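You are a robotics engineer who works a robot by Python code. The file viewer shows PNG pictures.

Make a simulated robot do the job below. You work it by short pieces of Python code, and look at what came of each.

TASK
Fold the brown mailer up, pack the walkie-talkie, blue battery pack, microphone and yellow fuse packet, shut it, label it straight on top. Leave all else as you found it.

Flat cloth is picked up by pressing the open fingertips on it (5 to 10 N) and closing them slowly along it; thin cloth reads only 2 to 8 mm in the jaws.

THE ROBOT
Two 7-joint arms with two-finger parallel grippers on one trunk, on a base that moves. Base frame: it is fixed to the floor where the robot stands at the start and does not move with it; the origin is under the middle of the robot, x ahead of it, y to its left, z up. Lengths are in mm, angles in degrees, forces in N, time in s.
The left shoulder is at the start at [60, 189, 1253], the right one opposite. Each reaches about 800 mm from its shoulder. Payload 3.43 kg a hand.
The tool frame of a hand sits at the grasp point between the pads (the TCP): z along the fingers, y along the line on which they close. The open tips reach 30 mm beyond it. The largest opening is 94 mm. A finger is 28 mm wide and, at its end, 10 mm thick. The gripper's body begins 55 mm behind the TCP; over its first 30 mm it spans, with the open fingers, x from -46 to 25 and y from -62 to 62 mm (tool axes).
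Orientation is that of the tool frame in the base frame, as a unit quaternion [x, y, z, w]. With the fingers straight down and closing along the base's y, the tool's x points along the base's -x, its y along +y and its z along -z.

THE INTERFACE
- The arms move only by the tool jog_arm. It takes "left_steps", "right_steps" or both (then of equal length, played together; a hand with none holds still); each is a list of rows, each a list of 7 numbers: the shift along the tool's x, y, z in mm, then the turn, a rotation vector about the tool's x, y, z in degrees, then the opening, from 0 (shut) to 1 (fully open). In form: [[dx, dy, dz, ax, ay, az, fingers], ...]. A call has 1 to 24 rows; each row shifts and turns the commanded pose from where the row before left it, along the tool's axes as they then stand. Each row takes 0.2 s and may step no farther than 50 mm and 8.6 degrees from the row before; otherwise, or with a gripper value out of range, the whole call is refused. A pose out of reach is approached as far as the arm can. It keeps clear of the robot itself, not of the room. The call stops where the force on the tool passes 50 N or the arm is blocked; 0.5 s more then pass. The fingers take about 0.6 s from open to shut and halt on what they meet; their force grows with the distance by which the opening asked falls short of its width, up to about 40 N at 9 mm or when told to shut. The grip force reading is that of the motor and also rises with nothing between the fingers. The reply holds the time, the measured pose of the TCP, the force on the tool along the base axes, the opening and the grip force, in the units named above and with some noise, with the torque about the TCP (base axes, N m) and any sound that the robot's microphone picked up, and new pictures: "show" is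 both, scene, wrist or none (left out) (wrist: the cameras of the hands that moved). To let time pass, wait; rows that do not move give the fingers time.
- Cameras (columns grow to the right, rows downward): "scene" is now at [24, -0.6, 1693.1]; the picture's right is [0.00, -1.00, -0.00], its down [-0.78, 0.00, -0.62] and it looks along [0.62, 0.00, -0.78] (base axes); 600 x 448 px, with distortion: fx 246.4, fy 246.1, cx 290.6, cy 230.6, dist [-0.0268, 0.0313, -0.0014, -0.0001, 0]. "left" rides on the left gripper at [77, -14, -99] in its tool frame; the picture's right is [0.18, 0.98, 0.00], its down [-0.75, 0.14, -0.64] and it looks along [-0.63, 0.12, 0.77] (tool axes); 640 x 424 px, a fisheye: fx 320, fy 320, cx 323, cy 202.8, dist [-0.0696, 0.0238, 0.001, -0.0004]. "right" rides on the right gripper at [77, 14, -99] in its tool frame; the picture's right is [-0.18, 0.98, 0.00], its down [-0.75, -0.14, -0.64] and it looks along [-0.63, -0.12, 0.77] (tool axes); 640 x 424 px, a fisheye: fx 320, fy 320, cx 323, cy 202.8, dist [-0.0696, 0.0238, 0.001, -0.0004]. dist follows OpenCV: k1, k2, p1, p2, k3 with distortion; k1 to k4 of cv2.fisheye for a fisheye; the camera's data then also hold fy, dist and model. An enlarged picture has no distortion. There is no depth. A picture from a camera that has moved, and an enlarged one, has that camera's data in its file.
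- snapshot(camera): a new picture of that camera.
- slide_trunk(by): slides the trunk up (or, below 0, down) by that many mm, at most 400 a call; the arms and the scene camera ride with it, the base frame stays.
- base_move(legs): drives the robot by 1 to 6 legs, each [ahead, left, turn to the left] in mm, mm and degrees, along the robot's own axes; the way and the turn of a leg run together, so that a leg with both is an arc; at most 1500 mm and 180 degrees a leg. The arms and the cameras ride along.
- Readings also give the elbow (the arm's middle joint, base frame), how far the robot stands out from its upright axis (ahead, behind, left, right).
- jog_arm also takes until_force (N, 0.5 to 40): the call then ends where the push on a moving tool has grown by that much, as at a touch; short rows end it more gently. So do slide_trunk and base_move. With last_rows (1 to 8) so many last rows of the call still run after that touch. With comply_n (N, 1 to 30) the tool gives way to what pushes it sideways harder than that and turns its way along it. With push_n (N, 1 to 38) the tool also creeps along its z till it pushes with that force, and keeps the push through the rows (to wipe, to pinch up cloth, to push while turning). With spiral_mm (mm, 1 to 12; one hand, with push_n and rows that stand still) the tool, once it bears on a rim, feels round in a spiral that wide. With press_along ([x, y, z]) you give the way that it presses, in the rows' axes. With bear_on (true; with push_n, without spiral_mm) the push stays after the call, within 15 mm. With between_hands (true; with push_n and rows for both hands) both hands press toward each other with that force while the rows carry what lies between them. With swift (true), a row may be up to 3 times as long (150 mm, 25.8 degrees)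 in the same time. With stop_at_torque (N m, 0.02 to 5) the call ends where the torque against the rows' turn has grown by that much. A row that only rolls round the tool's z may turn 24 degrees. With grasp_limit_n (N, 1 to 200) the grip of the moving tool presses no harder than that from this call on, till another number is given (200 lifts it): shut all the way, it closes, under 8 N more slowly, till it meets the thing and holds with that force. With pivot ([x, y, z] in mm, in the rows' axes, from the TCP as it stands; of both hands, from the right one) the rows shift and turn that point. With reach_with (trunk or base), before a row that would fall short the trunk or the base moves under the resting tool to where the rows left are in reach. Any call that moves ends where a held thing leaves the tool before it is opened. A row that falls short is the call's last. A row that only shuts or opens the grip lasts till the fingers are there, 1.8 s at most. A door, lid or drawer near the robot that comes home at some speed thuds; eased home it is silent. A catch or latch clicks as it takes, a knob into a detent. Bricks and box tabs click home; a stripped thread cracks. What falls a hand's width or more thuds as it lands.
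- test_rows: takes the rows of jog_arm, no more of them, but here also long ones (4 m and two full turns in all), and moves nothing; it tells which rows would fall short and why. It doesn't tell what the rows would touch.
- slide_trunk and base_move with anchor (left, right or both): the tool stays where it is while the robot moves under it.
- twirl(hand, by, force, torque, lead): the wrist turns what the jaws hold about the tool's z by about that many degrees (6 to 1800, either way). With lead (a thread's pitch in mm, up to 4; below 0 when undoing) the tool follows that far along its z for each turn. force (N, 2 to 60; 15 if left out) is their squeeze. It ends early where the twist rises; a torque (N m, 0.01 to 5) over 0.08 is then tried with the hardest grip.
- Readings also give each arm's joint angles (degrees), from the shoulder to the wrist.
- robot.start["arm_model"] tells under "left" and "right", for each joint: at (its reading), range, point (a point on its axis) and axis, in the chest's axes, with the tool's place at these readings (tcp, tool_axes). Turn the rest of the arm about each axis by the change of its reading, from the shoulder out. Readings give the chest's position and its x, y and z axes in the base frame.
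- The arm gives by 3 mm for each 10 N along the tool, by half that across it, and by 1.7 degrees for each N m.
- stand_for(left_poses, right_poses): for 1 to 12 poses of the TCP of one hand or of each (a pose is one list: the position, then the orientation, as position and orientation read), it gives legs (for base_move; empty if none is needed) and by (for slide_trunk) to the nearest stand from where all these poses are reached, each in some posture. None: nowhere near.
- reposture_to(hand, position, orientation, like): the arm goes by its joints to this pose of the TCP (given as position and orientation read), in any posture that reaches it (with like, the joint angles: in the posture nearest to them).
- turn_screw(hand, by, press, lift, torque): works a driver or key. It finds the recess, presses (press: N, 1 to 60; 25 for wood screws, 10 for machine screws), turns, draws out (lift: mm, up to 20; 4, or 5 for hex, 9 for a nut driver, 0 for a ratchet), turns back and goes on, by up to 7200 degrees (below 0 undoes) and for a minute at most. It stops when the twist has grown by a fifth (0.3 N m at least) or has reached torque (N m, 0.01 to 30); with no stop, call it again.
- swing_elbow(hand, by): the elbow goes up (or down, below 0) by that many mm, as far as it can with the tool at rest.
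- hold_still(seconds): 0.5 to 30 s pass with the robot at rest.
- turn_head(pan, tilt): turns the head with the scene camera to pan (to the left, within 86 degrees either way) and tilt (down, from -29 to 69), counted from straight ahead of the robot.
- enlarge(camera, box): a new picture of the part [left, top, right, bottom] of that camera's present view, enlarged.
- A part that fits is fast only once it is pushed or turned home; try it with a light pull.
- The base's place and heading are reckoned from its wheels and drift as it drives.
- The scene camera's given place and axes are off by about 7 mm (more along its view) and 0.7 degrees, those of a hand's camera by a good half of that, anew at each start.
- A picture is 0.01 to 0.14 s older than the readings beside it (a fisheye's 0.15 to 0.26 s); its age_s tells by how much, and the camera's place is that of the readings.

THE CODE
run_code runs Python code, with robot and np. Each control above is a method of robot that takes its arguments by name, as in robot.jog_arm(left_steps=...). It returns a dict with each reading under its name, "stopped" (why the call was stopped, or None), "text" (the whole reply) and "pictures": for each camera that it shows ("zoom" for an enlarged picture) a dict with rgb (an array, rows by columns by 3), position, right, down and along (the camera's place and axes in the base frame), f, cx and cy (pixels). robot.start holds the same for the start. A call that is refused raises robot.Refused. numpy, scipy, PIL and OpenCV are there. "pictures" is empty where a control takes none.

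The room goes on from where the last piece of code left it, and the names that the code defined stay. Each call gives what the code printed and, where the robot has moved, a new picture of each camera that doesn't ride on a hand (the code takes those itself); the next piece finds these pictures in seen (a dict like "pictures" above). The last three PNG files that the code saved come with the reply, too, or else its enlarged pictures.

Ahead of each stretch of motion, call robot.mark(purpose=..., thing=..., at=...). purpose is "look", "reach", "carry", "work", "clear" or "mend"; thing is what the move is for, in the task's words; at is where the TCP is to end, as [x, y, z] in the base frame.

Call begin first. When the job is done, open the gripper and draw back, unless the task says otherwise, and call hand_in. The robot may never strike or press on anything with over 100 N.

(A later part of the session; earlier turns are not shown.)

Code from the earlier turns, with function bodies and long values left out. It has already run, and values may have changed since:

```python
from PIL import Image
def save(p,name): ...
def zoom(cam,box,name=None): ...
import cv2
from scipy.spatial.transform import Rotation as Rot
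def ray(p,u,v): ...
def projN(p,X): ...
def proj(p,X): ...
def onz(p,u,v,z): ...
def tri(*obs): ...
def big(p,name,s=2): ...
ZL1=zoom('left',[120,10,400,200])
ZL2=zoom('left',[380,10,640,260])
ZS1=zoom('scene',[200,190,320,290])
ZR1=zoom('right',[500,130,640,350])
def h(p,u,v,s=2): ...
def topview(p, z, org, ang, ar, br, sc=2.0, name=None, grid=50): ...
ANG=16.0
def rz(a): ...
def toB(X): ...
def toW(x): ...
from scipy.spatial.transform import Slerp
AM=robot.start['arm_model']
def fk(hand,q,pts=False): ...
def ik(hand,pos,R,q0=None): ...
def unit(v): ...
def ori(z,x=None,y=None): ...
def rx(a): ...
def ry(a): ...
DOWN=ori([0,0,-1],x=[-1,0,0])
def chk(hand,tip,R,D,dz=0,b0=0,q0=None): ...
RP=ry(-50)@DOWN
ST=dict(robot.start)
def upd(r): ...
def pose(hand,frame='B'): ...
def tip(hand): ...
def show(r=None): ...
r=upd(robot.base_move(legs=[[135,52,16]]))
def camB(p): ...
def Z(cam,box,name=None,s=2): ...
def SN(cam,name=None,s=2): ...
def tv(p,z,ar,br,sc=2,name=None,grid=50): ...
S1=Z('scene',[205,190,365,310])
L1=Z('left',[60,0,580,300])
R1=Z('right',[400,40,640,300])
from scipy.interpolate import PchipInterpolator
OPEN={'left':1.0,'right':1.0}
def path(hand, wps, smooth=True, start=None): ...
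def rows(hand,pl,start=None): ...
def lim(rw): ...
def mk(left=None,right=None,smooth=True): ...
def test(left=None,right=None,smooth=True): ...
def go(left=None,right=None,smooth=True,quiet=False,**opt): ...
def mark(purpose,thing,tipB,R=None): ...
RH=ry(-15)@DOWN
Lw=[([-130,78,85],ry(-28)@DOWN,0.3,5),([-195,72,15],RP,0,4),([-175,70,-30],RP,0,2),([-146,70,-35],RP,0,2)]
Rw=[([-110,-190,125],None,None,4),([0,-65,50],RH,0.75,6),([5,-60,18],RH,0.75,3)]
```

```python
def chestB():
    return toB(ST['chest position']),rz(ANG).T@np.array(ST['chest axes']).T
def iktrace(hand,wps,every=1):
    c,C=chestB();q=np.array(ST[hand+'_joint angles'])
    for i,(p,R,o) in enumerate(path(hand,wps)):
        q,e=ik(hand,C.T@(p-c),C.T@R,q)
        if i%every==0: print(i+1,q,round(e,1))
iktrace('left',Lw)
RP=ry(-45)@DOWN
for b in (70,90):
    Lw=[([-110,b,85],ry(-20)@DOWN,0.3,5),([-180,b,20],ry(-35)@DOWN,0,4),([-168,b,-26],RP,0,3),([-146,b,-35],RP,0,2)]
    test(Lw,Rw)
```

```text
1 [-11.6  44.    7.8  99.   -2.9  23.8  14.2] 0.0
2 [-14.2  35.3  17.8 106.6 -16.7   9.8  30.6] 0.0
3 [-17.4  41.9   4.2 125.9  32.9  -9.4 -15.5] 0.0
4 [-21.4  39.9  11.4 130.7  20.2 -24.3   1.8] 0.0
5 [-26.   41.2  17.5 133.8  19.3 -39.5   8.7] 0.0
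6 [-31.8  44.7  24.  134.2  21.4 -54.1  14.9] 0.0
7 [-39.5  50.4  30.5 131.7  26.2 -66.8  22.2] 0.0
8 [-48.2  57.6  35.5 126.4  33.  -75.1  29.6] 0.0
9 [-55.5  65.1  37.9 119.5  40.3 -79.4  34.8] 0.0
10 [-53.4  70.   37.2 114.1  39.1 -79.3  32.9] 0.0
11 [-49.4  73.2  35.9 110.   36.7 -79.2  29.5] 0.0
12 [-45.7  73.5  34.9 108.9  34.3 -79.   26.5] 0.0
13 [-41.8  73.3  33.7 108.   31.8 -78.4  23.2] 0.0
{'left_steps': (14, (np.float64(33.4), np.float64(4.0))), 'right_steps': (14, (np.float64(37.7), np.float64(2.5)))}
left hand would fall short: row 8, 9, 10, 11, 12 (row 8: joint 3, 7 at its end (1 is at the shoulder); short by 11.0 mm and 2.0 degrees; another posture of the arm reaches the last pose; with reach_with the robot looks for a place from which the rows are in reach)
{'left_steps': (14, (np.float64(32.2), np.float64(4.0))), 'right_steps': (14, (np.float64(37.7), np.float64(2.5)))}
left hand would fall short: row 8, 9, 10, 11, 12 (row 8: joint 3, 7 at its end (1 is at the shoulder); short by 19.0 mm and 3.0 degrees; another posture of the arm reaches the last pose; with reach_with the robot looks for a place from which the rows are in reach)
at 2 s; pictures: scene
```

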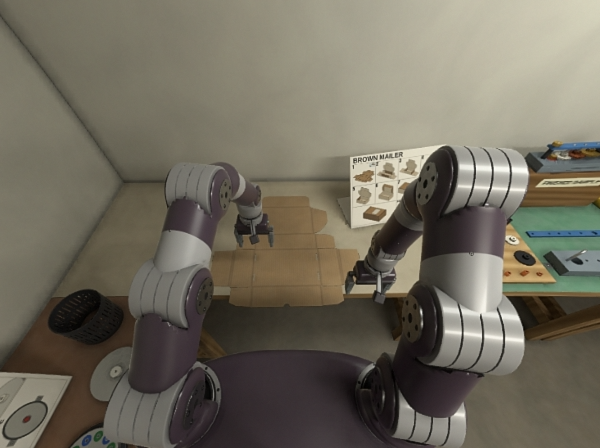

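```python
def shoulder(hand):
    c,C=chestB();return c+C@np.array(AM[hand]['point'][1])
def azim(hand,p):
    d=np.array(p,float)-shoulder(hand);return float(np.degrees(np.arctan2(d[1],d[0])))
def inplane(hand,p,pitch,R0=DOWN):
    az=azim(hand,p);return rz(az)@ry(-pitch)@rz(-az)@R0
RP=rz(-10)@ry(-48)@DOWN
Lw=[([-50,92,112],inplane('left',[-50,92,0],8),0.6,3),([-125,85,78],inplane('left',[-125,85,0],22),0.2,3),([-182,80,20],inplane('left',[-182,80,0],38),0,3),([-170,78,-27],RP,0,3),([-146,75,-35],RP,0,2)]
iktrace('left',Lw)
r=test(Lw,Rw);print(r.keys())
iktrace('right',Rw)
```

```text
1 [-10.2  47.7   5.4  93.5   0.2  30.9  10.2] 0.0
2 [-11.1  43.4   8.5 100.8   0.3  22.   11.2] 0.0
3 [-12.2  39.8  11.8 107.4  -0.1  13.   12.8] 0.0
4 [-13.2  30.8  26.  108.8   8.6   1.8   5.2] 0.0
5 [-14.6  28.5  31.1 114.9  -1.4 -11.7  16.6] 0.0
6 [-16.2  27.8  37.1 118.6   0.  -25.5  16.7] 0.0
7 [-17.6  29.4  44.7 119.9  -0.4 -41.3  18.5] 0.0
8 [-19.5  33.6  53.1 117.6   0.  -57.   20. ] 0.0
9 [-20.4  39.5  59.6 112.1  -0.  -69.2  21. ] 0.0
10 [-25.6  45.2  61.8 106.3   6.6 -74.   18.7] 0.0
11 [-30.1  51.   62.8 100.3  12.7 -77.4  16.4] 0.0
12 [-34.1  55.9  63.   95.3  18.3 -80.   13.7] 0.0
13 [-32.2  56.9  61.9  93.8  17.1 -78.7  12.2] 0.0
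14 [-29.9  57.1  60.4  92.6  15.5 -76.7  10.4] 0.0
{'left_steps': (14, (np.float64(33.4), np.float64(6.0))), 'right_steps': (14, (np.float64(37.7), np.float64(2.5)))}
left hand would fall short: row 9, 10, 11, 12 (row 9: the arm would meet the robot's body; short by 6.0 mm and 1.0 degrees; another posture of the arm reaches the last pose; with reach_with the robot looks for a place from which the rows are in reach)
dict_keys(['stopped', 'text', 'left hand would fall short', 'pictures'])
1 [  5.7  23.7  19.7 121.8   0.1  14.7  -5.8] 0.0
2 [  3.4  25.9  19.1 119.1   0.   15.9  -3.5] 0.0
3 [  1.   28.4  18.5 116.1   0.   17.1  -1.1] 0.0
4 [ -1.4  31.2  17.7 112.7   0.   18.4   1.3] 0.0
5 [ -4.5  33.4  17.7 110.1  -0.6  16.2   4.9] 0.0
6 [ -8.3  36.9  17.6 106.1  -2.7  14.5  10.6] 0.0
7 [-12.   40.9  17.4 101.   -6.5  13.3  17.9] 0.0
8 [-15.2  44.7  17.9  95.5 -11.8  12.4  26.2] 0.0
9 [-17.6  47.2  20.1  90.  -19.   11.2  35.4] 0.0
10 [-18.9  46.2  27.4  83.6 -28.9   9.7  46.3] 0.0
11 [-19.1  48.1  27.9  81.5 -29.7   9.5  47.3] 0.0
12 [-19.3  49.8  28.4  79.4 -30.6   9.4  48.4] 0.0
13 [-19.3  51.2  29.3  77.5 -31.7   9.1  49.6] 0.0
at 2 s; pictures: scene
```

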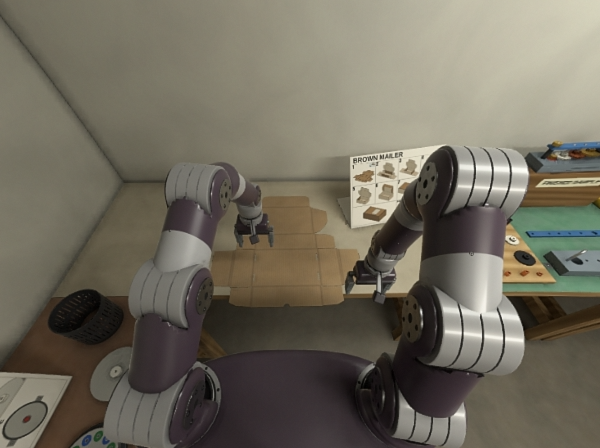

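```python
RP=rz(-12)@ry(-44)@DOWN
Lw=[([-50,92,112],inplane('left',[-50,92,0],8),0.6,3),([-125,85,72],inplane('left',[-125,85,0],20),0.2,3),([-176,80,14],inplane('left',[-176,80,0],33),0,3),([-168,77,-26],inplane('left',[-168,77,0],39),0,2),([-146,75,-34],RP,0,2)]
Rw=[([-110,-190,125],None,None,4),([0,-65,50],DOWN,0.75,6),([5,-60,14],DOWN,0.75,3)]
r=test(Lw,Rw)
if not any('short' in k for k in r):
    mark('reach','brown mailer: front wall and floor',[-146,75,-34],RP)
    go(Lw,Rw)
    SN('left','a.png');R2=Z('right',[60,0,600,330],'b.png')
```

```text
{'left_steps': (13, (np.float64(31.8), np.float64(8.0))), 'right_steps': (13, (np.float64(38.3), np.float64(0.1)))}
every row is in reach
left joints allow a turn about the tool's z of : [180.0, -160.0]
right joints allow a turn about the tool's z of : [150.0, -190.0]
left tip [-144.9   74.8  -34.5] z [0.68, -0.14, -0.72] F [-0.1  0.1 -0.7] T [-0.04, -0.02, 0.04] w 0.1 30.4 q [-27.0, 37.0, 86.0, 75.0, 12.0, -61.0, 5.0]
right tip [  4.4 -59.9  15.7] z [0.0, -0.0, -1.0] F [ 0.7 -0.2  0.5] T [0.02, 0.0, 0.03] w 71.1 0.1 q [-17.0, 72.0, -4.0, 83.0, -0.0, 30.0, 17.0]
t 6.2
at 6 s; pictures: scene, a.png, b.png
```

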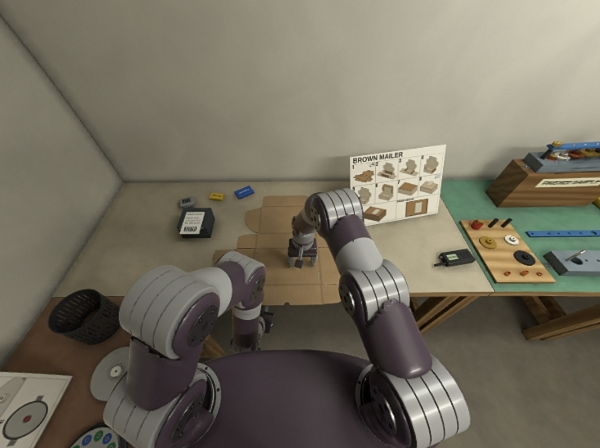

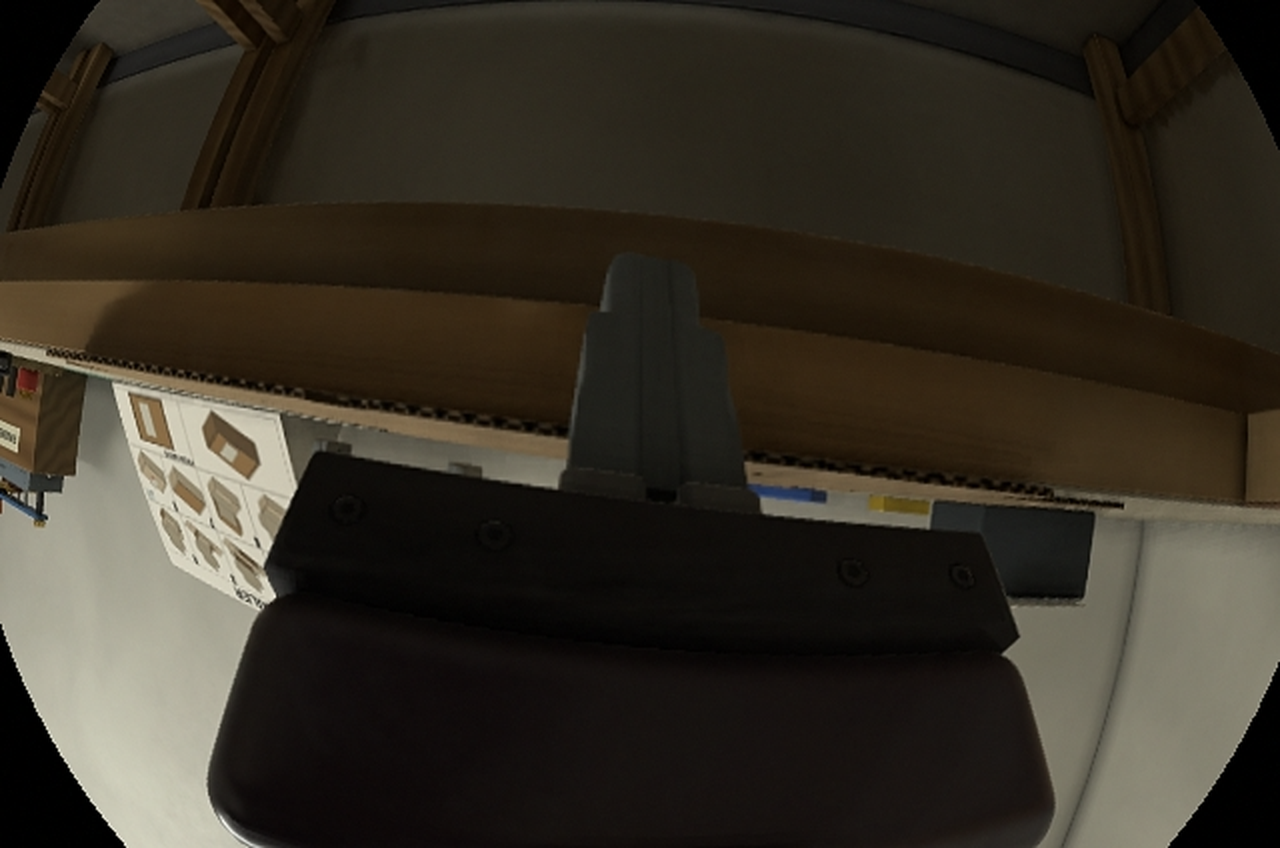

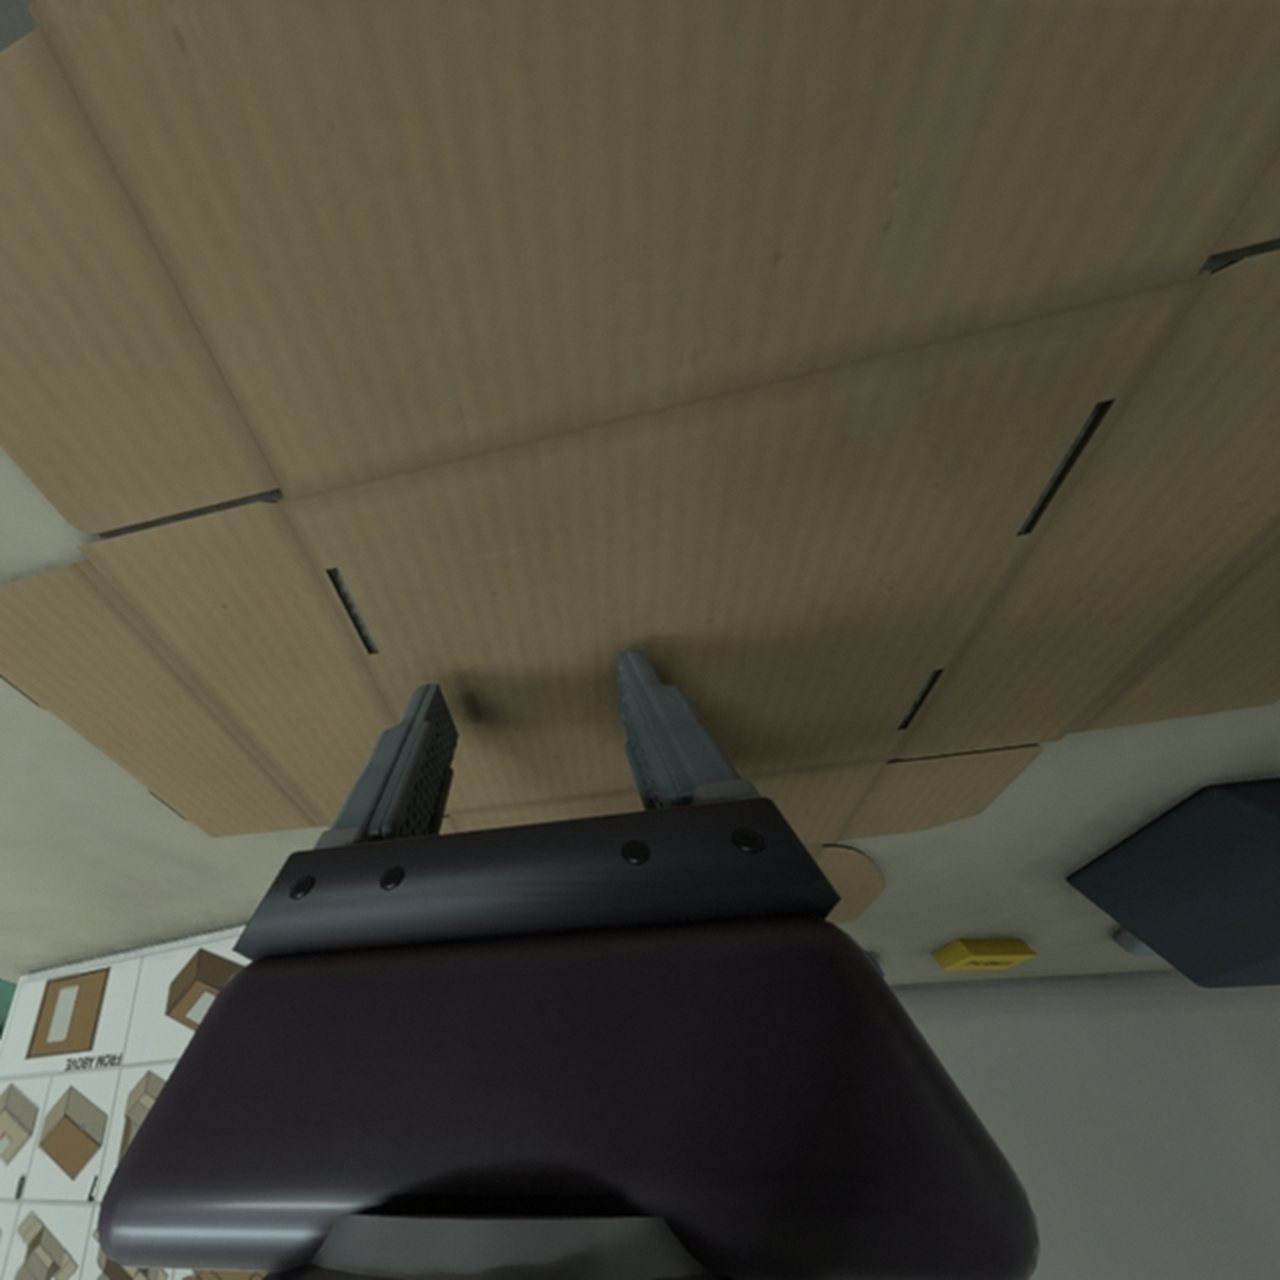

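```python
L2=Z('left',[340,190,560,290],'a.png');print(L2['position'])
S2=Z('scene',[165,175,265,245],'b.png')
S3=Z('scene',[425,240,485,280],'c.png')
```

```text
[-292.    91.5    6.1]
at 6 s; pictures: a.png, b.png, c.png
```

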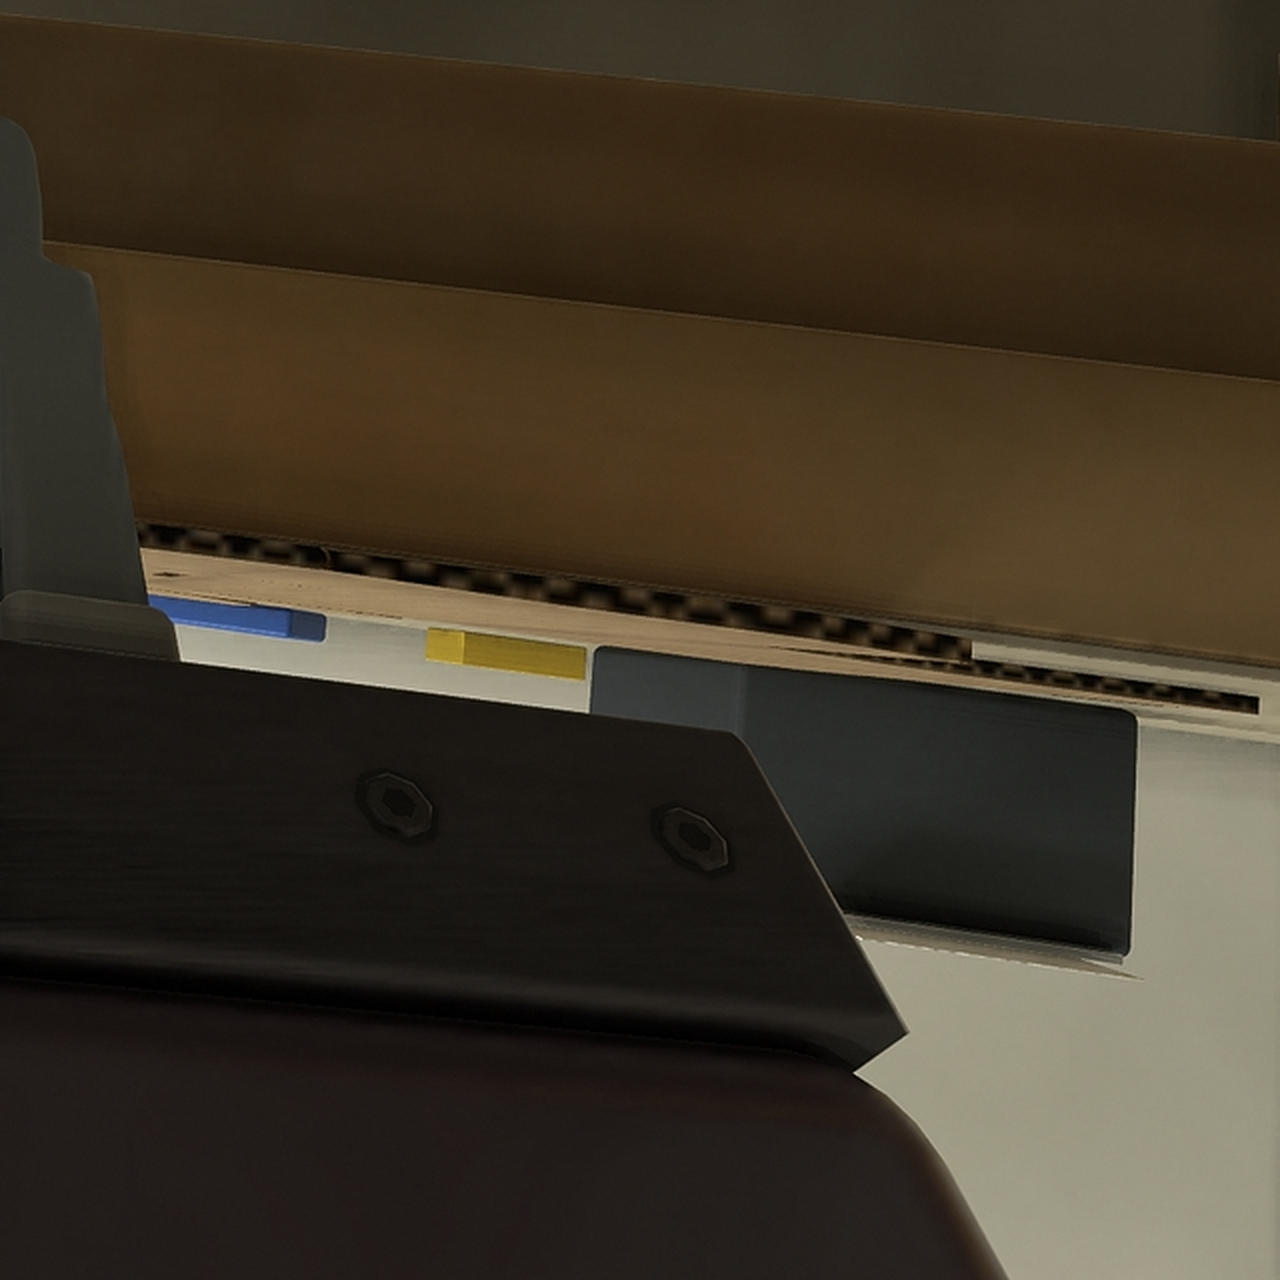

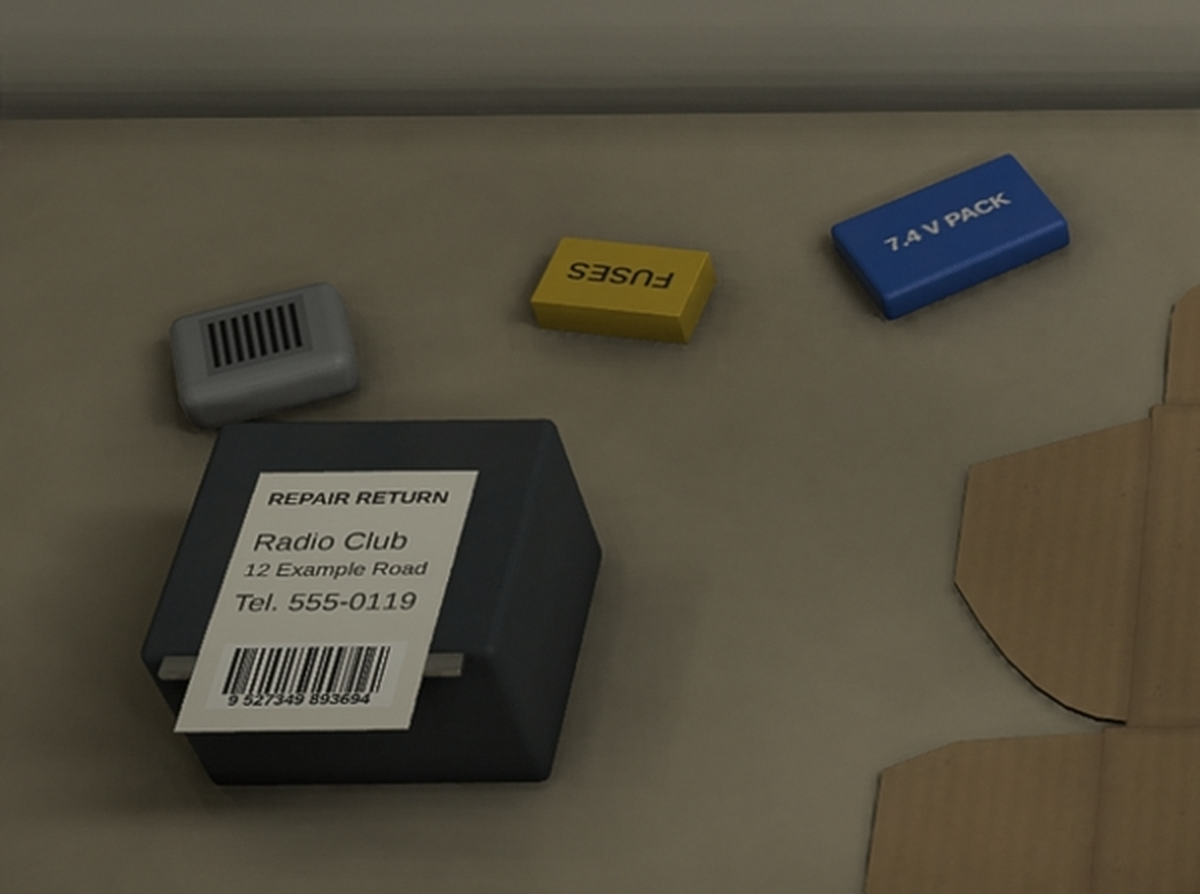

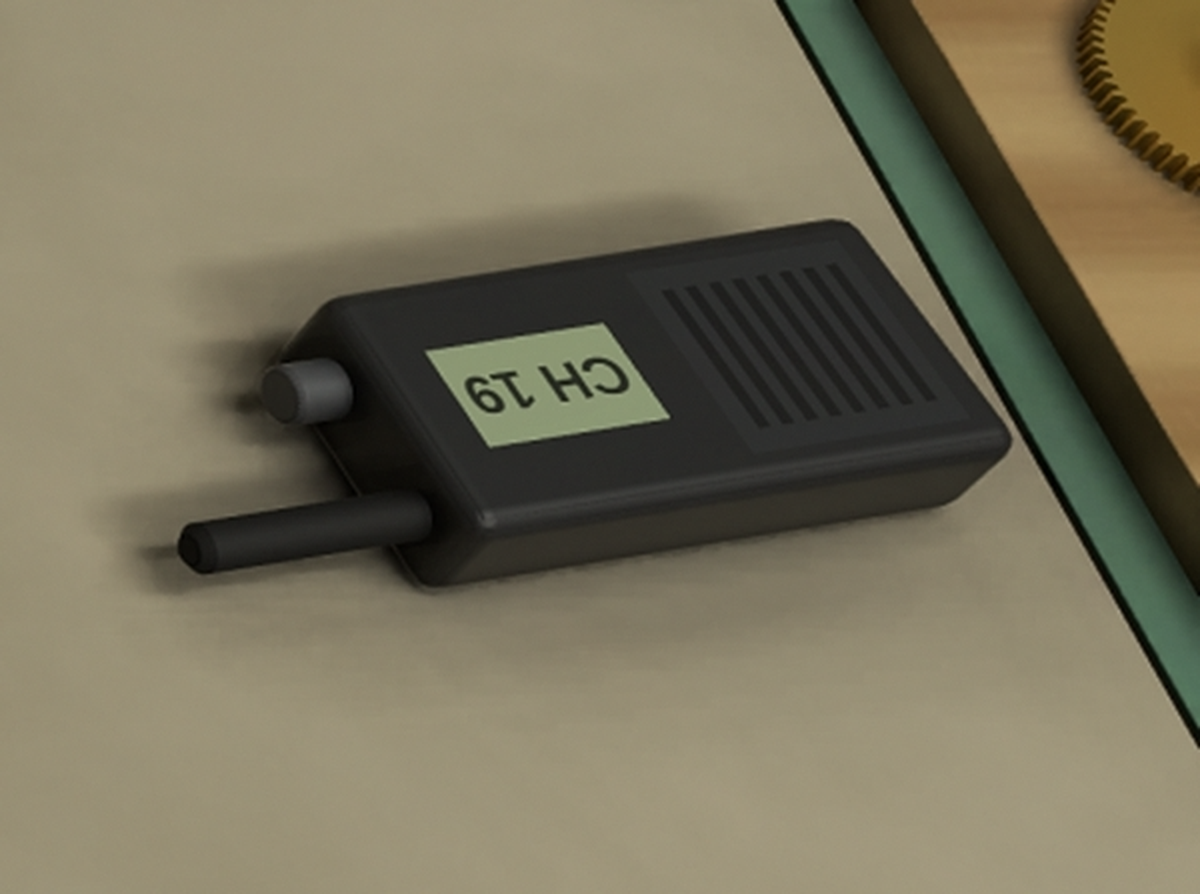

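```python
mark('work','brown mailer: hold its floor down',[5,-60,0],DOWN)
r=go(right=[([5,-60,-10],DOWN,None,8)],until_force=4)
o=OPEN['right']
r=upd(robot.jog_arm(right_steps=[[0,0,0,0,0,0,o]]*3,push_n=15,bear_on=True));show(r);print(r['text'][:300])
```

```text
STOPPED: stopped in row 6 (right hand): the force on the tool changed by as much as was asked; the commanded pose now lies on the row's line, as far along as the tool got
right joints allow a turn about the tool's z of : [150.0, -190.0]
stopped in row 6 (right hand) : the force on the tool changed by as much as was asked; the commanded pose now lies on the row's line, as far along as the tool got
left tip [-144.9   74.7  -34.6] z [0.68, -0.15, -0.72] F [-0.3  0.2  0.2] T [-0.02, 0.04, 0.02] w 0.1 30.2 q [-27.0, 37.0, 86.0, 75.0, 12.0, -61.0, 5.0]
right tip [  3.9 -58.6   2. ] z [0.0, 0.0, -1.0] F [-0.4 -0.5 -0.1] T [-0.03, 0.02, 0.0] w 71.1 0.0 q [-17.0, 74.0, -4.0, 81.0, 0.0, 29.0, 16.0]
t 7.9
left_mean force : [0.05, -0.16, 0.02]
right_mean force : [-1.11, -1.47, 12.37]
right_still pressing with : 15
right joints allow a turn about the tool's z of : [150.0, -190.0]
left tip [-147.    75.2  -34.2] z [0.68, -0.15, -0.72] F [-0.9 -0.2  0.1] T [0.0, 0.01, 0.0] w 0.1 30.2 q [-26.0, 37.0, 86.0, 75.0, 12.0, -61.0, 5.0]
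right tip [  3.8 -58.6   1.8] z [0.0, 0.0, -1.0] F [-3. -1. 17.] T [-0.13, 0.1, -0.04] w 71.1 0.0 q [-17.0, 74.0, -4.0, 80.0, 0.0, 29.0, 16.0]
t 8.7
t: 8.7
left_position: [432.2, 246.7, 849.4]
left_orientation: [-0.033, 0.927, 0.012, 0.373]
left_contact_force: [-0.8, -0.4, 0.1]
left_mean force: [0.05, -0.16, 0.02]
left_ft_torque: [0.0, 0.01, 0.0]
left_gripper_width: 0.1
left_finger_force: 30.2
left_joint angles: [-26.5, 36.8, 85.7, 75.1, 11.8, -
at 9 s; pictures: scene
```

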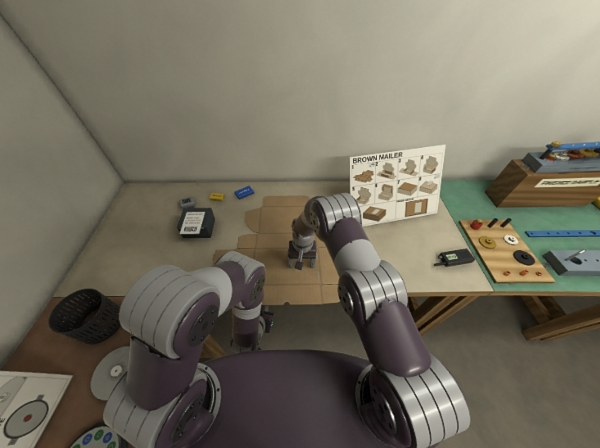

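```python
def frontarc(th,R,rad=58,b=75,A=-80):
    t=np.radians(th);c=np.array([A-rad*np.cos(t)-4*np.sin(t),b,2+rad*np.sin(t)-4*np.cos(t)])
    return c+14*R[:,0]
def still(hand,n=3):
    return [(None,None,None,n)]
mark('work','brown mailer: front wall up',frontarc(112,RP),RP)
W=[(frontarc(th,RP),RP,0,1) for th in np.arange(-12,113,7.75)]
print(W[0][0],W[-1][0],len(W))
r=go(left=W+[(None,None,None,4)],smooth=False)
SN('right','a.png');SN('left','b.png');Z('scene',[205,230,365,340],'c.png');
```

```text
[-145.8   77.1  -23.7] [-71.8  77.1  47.5] 17
left_mean force : [-2.66, -1.89, 2.42]
right_mean force : [-1.55, -0.41, 15.09]
right_still pressing with : 15
left joints allow a turn about the tool's z of : [170.0, -170.0]
left tip [-71.5  76.5  46.6] z [0.68, -0.15, -0.72] F [-2.8 -0.8  2.1] T [0.03, -0.02, -0.01] w 0.1 30.5 q [-18.0, 23.0, 74.0, 88.0, 6.0, -49.0, 1.0]
right tip [  4.9 -58.3   1.2] z [0.0, 0.0, -1.0] F [-0.9  0.2 14.9] T [-0.16, 0.09, -0.23] w 71.1 0.1 q [-17.0, 75.0, -4.0, 79.0, 0.0, 29.0, 17.0]
t 13.0
at 13 s; pictures: scene, a.png, b.png, c.png
```

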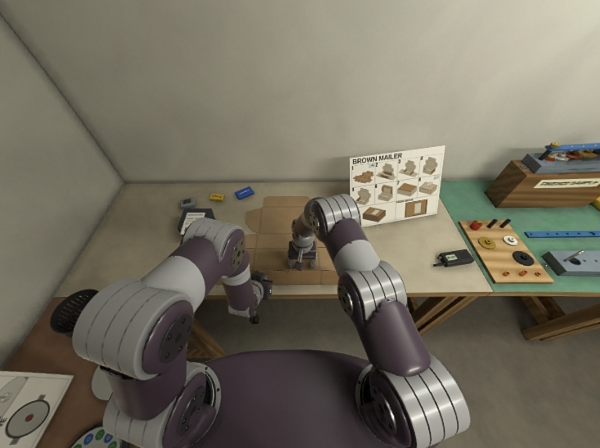

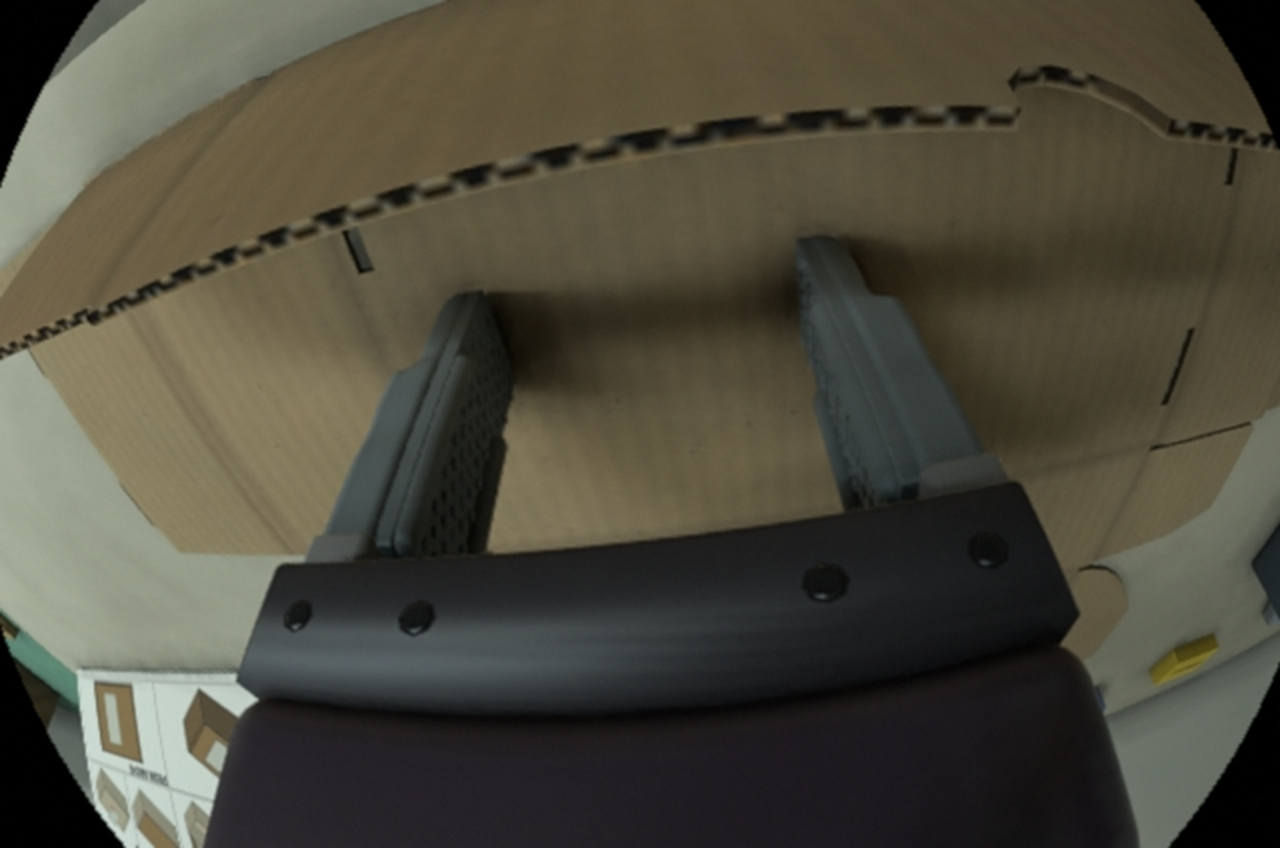

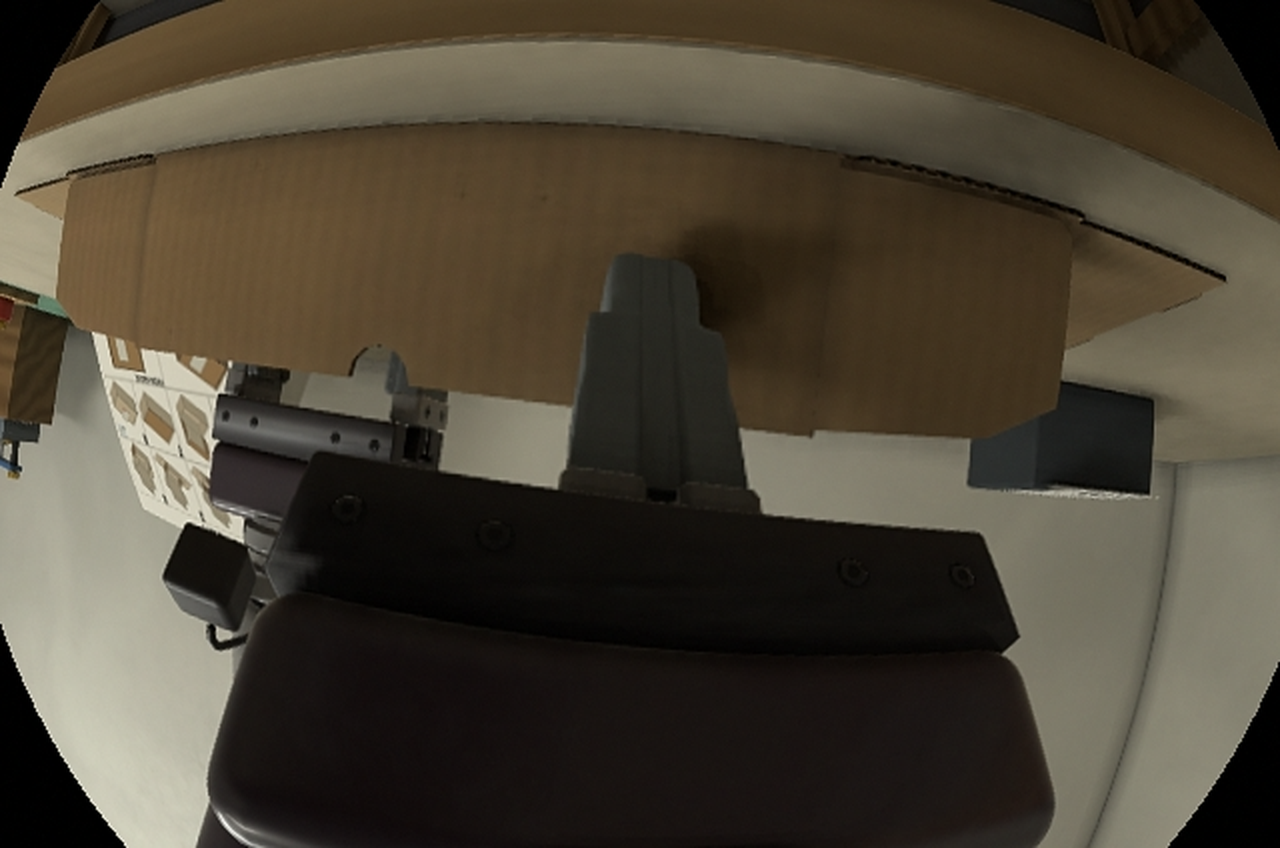

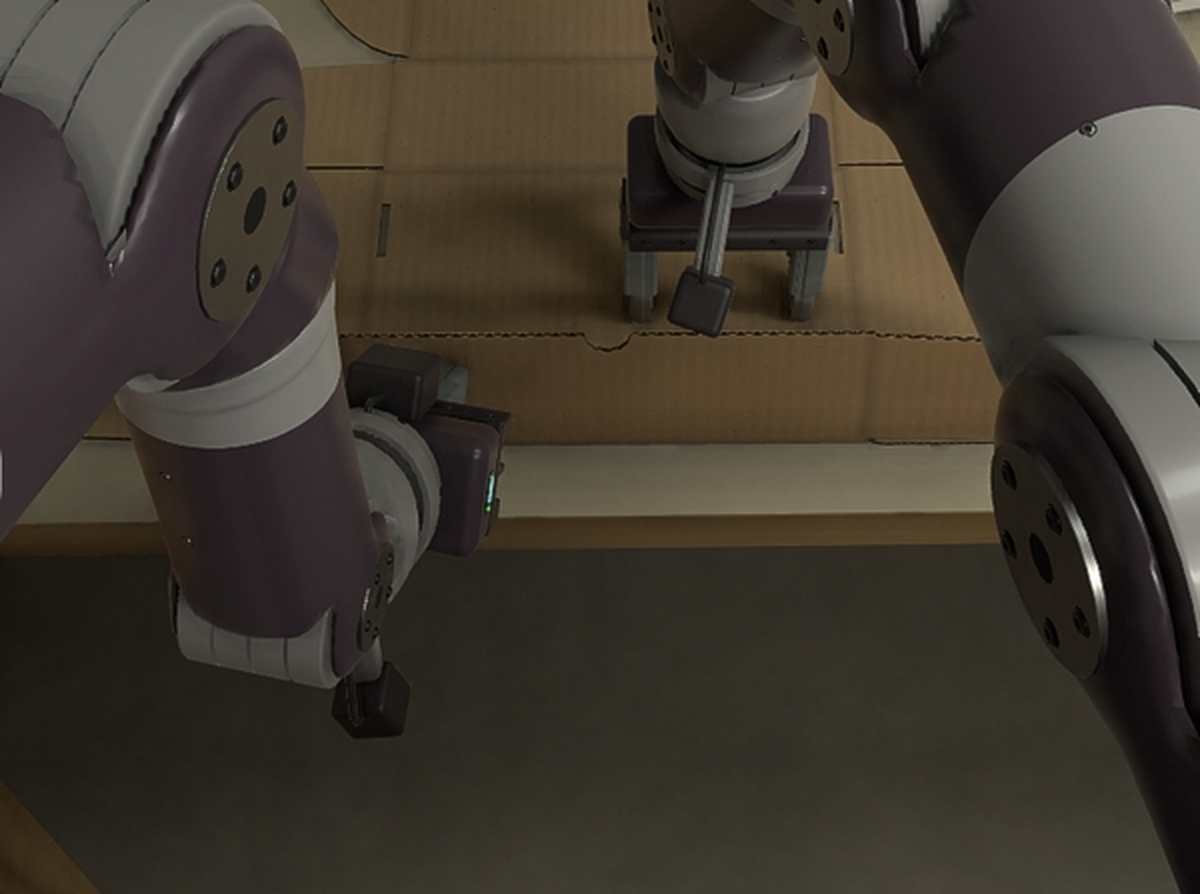

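```python
for nm,uv in dict(FRcorner=(281,497),FLcorner=(1205,268),slotRn0=(333,569),slotRn1=(373,653),slotLn0=(1106,400),slotLn1=(1025,534),slotLf0=(938,670),slotLf1=(904,729),BLcorner=(888,762),earRtop=(36,30),earRend=(97,537),sideRend=(82,547),rimR=(80,563),earBL=(1035,745),innerBR=(212,836)).items():
    print(nm,onz(R2,uv[0]/2,uv[1]/2,1.9))
tv(L1,1.9,(-170,200),(-220,300),2.5,'a.png',grid=25)
R3=SN('right')
def cyl(p,u,v,C,axis,rad,pick=0):
    o,d=ray(p,u,v);ax=unit(axis);o2=o-np.array(C);o2=o2-ax*(o2@ax);d2=d-ax*(d@ax)
    A=d2@d2;B=2*o2@d2;Cc=o2@o2-rad**2;s=np.sqrt(max(B*B-4*A*Cc,0))
    return o+d*((-B-s)/(2*A) if pick==0 else (-B+s)/(2*A))
for uv in[(1016,127),(600,162),(95,324)]:
    X=cyl(R3,uv[0]/2,uv[1]/2,[-79,0,2],[0,1,0],75);print(X,np.degrees(np.arctan2(X[2]-2,-(X[0]+79))))
```

```text
FRcorner [ -79.4 -126.2    1.9]
FLcorner [-77.9 125.8   1.9]
slotRn0 [ -56.3 -121.2    1.9]
slotRn1 [ -22.9 -122.2    1.9]
slotLn0 [-55.3 121.6   1.9]
slotLn1 [-21.4 122.1   1.9]
slotLf0 [ 31.4 121.    1.9]
slotLf1 [ 64.9 122.1   1.9]
BLcorner [ 88.2 124.5   1.9]
earRtop [-154.5 -125.9    1.9]
earRend [ -81.3 -197.3    1.9]
sideRend [ -79.7 -205.6    1.9]
rimR [ -75.6 -211.4    1.9]
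earBL [ 89.2 194.3   1.9]
innerBR [  78.3 -290.6    1.9]
[-55.5  -7.7  73.2] 108.28982149552886
[-56.1 -49.8  73.4] 107.74227886490338
[ -57.6 -126.4   73.9] 106.60180193679977
at 13 s; pictures: a.png
```

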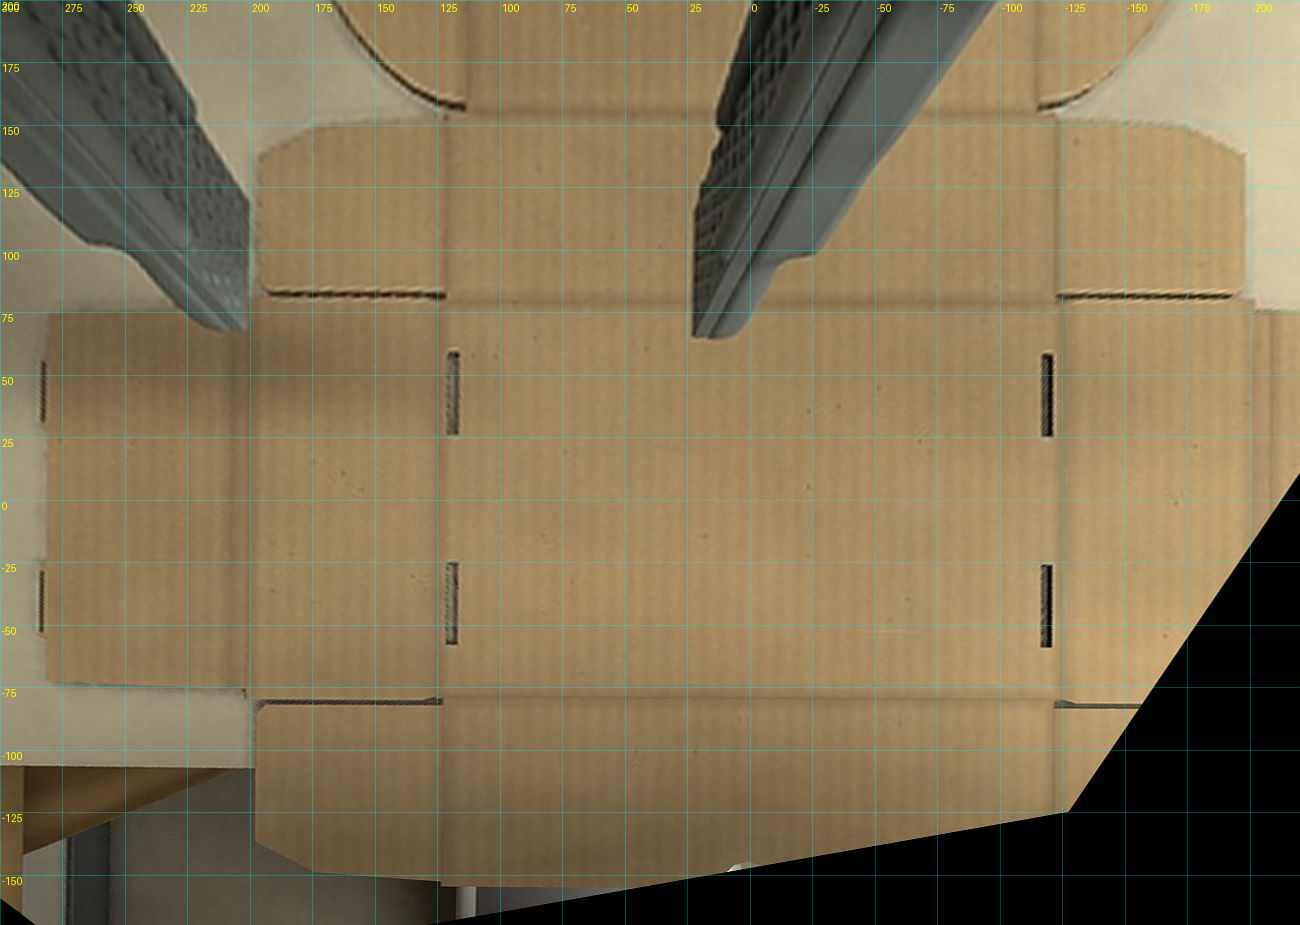

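```python
from scipy import ndimage as ndi
def patch(p,z,ca,cb,ha,hb,sc):
    A=np.arange(ca+ha,ca-ha,-1/sc);B=np.arange(cb+hb,cb-hb,-1/sc);aa,bb=np.meshgrid(A,B,indexing='ij')
    X=np.stack([aa,bb,np.full(aa.shape,z,float)],-1).reshape(-1,3);uv=projN(p,X).reshape(*aa.shape,2).astype(np.float32)
    return cv2.remap(p['rgb'],uv[...,0],uv[...,1],cv2.INTER_CUBIC),aa,bb
views={'ZL1':(camB(ZL1),'left',0),'ZL2':(camB(ZL2),'left',0),'ZR1':(camB(ZR1),'right',0),'ZS1':(camB(ZS1),'scene',0),'S1':(S1,'scene',1),'L1':(L1,'left',1),'R1':(R1,'right',1),'R2':(R2,'right',1)}
slots=[(-42,120),(42,120),(-42,-120),(42,-120)]
obs=[];tiles=[]
for nm,(p,cam,st) in views.items():
    row=[]
    for i,(a,b) in enumerate(slots):
        im,aa,bb=patch(p,1.9,a,b+(6 if cam=='scene' else 0),32,18,4)
        f=im.astype(float);med=np.median(f.reshape(-1,3),0)
        sat=(f[...,0]-f[...,2]);ms=med[0]-med[2]
        m=sat<0.6*ms
        lab,n=ndi.label(m);ok=False
        if n:
            sz=ndi.sum(m,lab,range(1,n+1));k=np.argmax(sz)+1;mm=ndi.binary_fill_holes(lab==k)
            la=np.ptp(aa[mm]);lb=np.ptp(bb[mm])
            if 28<la<38 and 2.5<lb<8:
                c=np.array([aa[mm].mean(),bb[mm].mean(),1.9]);c[0]=(np.percentile(aa[mm],3)+np.percentile(aa[mm],97))/2
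                obs.append((nm,i,proj(p,c)));ok=True;print(nm,i,c,round(la,1),round(lb,1))
                im=im.copy();im[mm^ndi.binary_erosion(mm)]=(255,0,0)
        row.append(im)
    tiles.append(np.vstack(row))
Image.fromarray(np.hstack(tiles)).save('a.png')
```

```text
ZL1 2 [ -42.1 -118.3    1.9] 32.2 4.5
ZL1 3 [  40.9 -118.     1.9] 31.8 4.2
ZL2 0 [-44.1 116.4   1.9] 31.0 4.0
ZL2 1 [ 39.1 116.1   1.9] 31.0 3.5
ZL2 2 [ -42.1 -118.4    1.9] 31.8 3.8
ZL2 3 [  41.1 -118.1    1.9] 31.0 3.8
ZR1 2 [ -42.4 -122.1    1.9] 30.2 4.8
S1 0 [-51.4 127.9   1.9] 32.2 4.2
S1 1 [ 34.8 128.7   1.9] 32.0 4.0
S1 2 [ -49.  -115.2    1.9] 32.2 3.8
S1 3 [  37.1 -114.2    1.9] 31.5 4.0
L1 0 [-41.5 119.3   1.9] 32.2 4.2
L1 1 [ 42.8 118.8   1.9] 31.8 4.0
L1 2 [ -42.2 -118.5    1.9] 32.8 4.5
L1 3 [  41.9 -118.9    1.9] 32.5 4.5
R1 0 [-43.4 120.3   1.9] 32.0 4.2
R1 1 [ 43.1 120.4   1.9] 30.2 4.5
R2 0 [-38.5 121.2   1.9] 33.2 4.5
R2 1 [ 47.4 120.3   1.9] 32.5 4.5
R2 2 [ -40.  -122.1    1.9] 33.5 4.8
at 13 s; pictures: a.png
```

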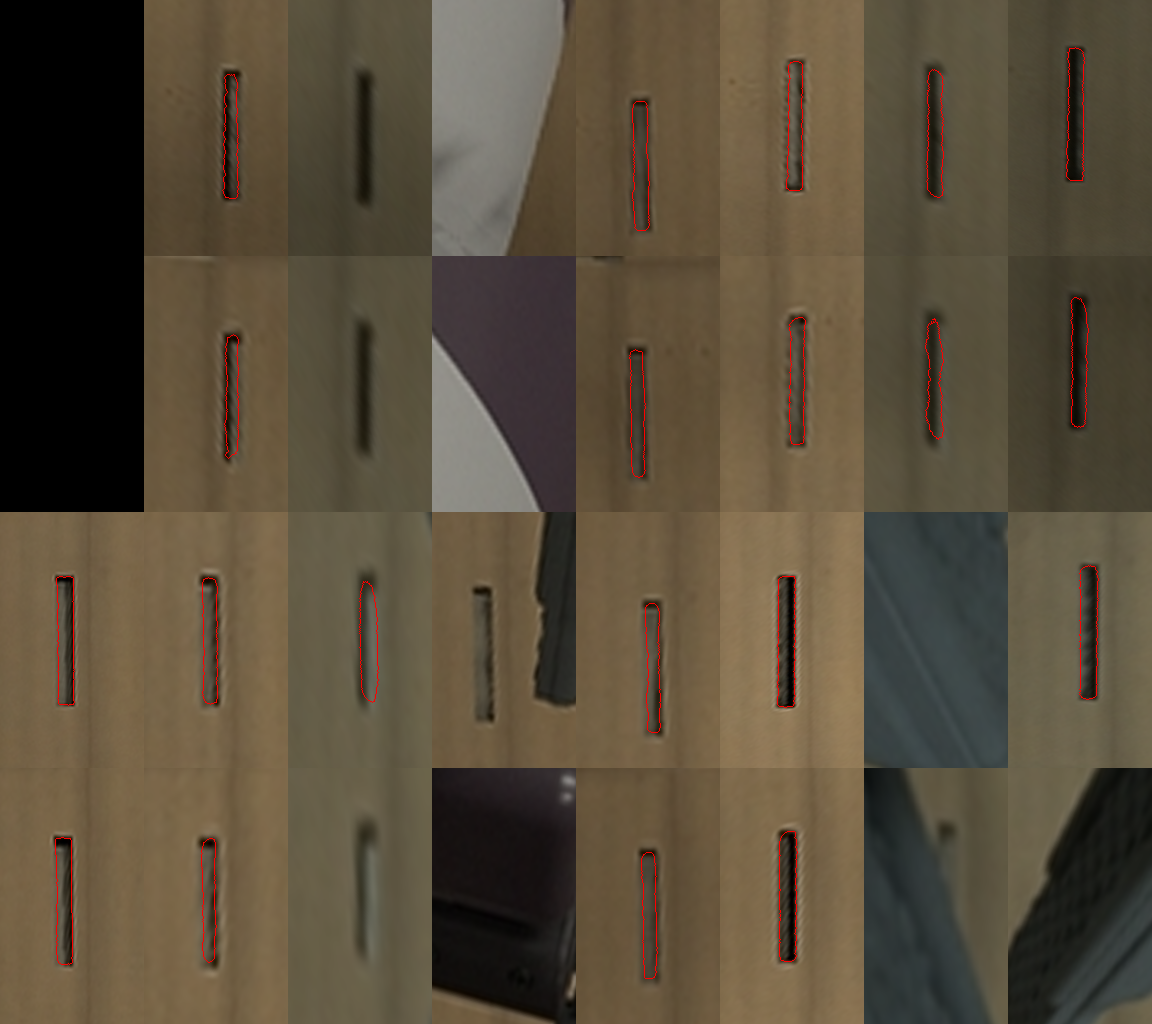

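```python
for nm,i,c in [('ZR1',0,(-44.5,119)),('ZR1',1,(41,119)),('ZR1',3,(43.5,-121.75)),('ZS1',2,(-45.75,-109))]:
    obs.append((nm,i,proj(views[nm][0],[*c,1.9])))
R4=Z('right',[200,90,460,220]);
im=np.clip(R4['rgb'].astype(float)*2,0,255).astype(np.uint8);Image.fromarray(im).resize((1280,1280),Image.LANCZOS).save('a.png')
pR,RR=pose('right');pR4=(pR,RR)
for sx in(14,-14):
  for sy in(1,-1): print('R',sx,sy,2*proj(R4,pR+RR@np.array([sx,sy*35.5,30])))
pL=toB(robot.start['left_position']);RL=rz(ANG).T@Rot.from_quat(robot.start['left_orientation']).as_matrix()
for sx in(14,-14):
  print('L1',sx,2*proj(camB(ZL1),pL+RL@np.array([sx,-47,30])),'L2',2*proj(camB(ZL2),pL+RL@np.array([sx,47,30])))
```

```text
R 14 1 [917.1 500.7]
R 14 -1 [232.  619.8]
R -14 1 [927.5 733.1]
R -14 -1 [316.5 827.1]
L1 14 [634.5 801.6] L2 [ 332.4 1020.7]
L1 -14 [639.4 979.9] L2 [ 298.2 1097.6]
at 13 s; pictures: a.png
```

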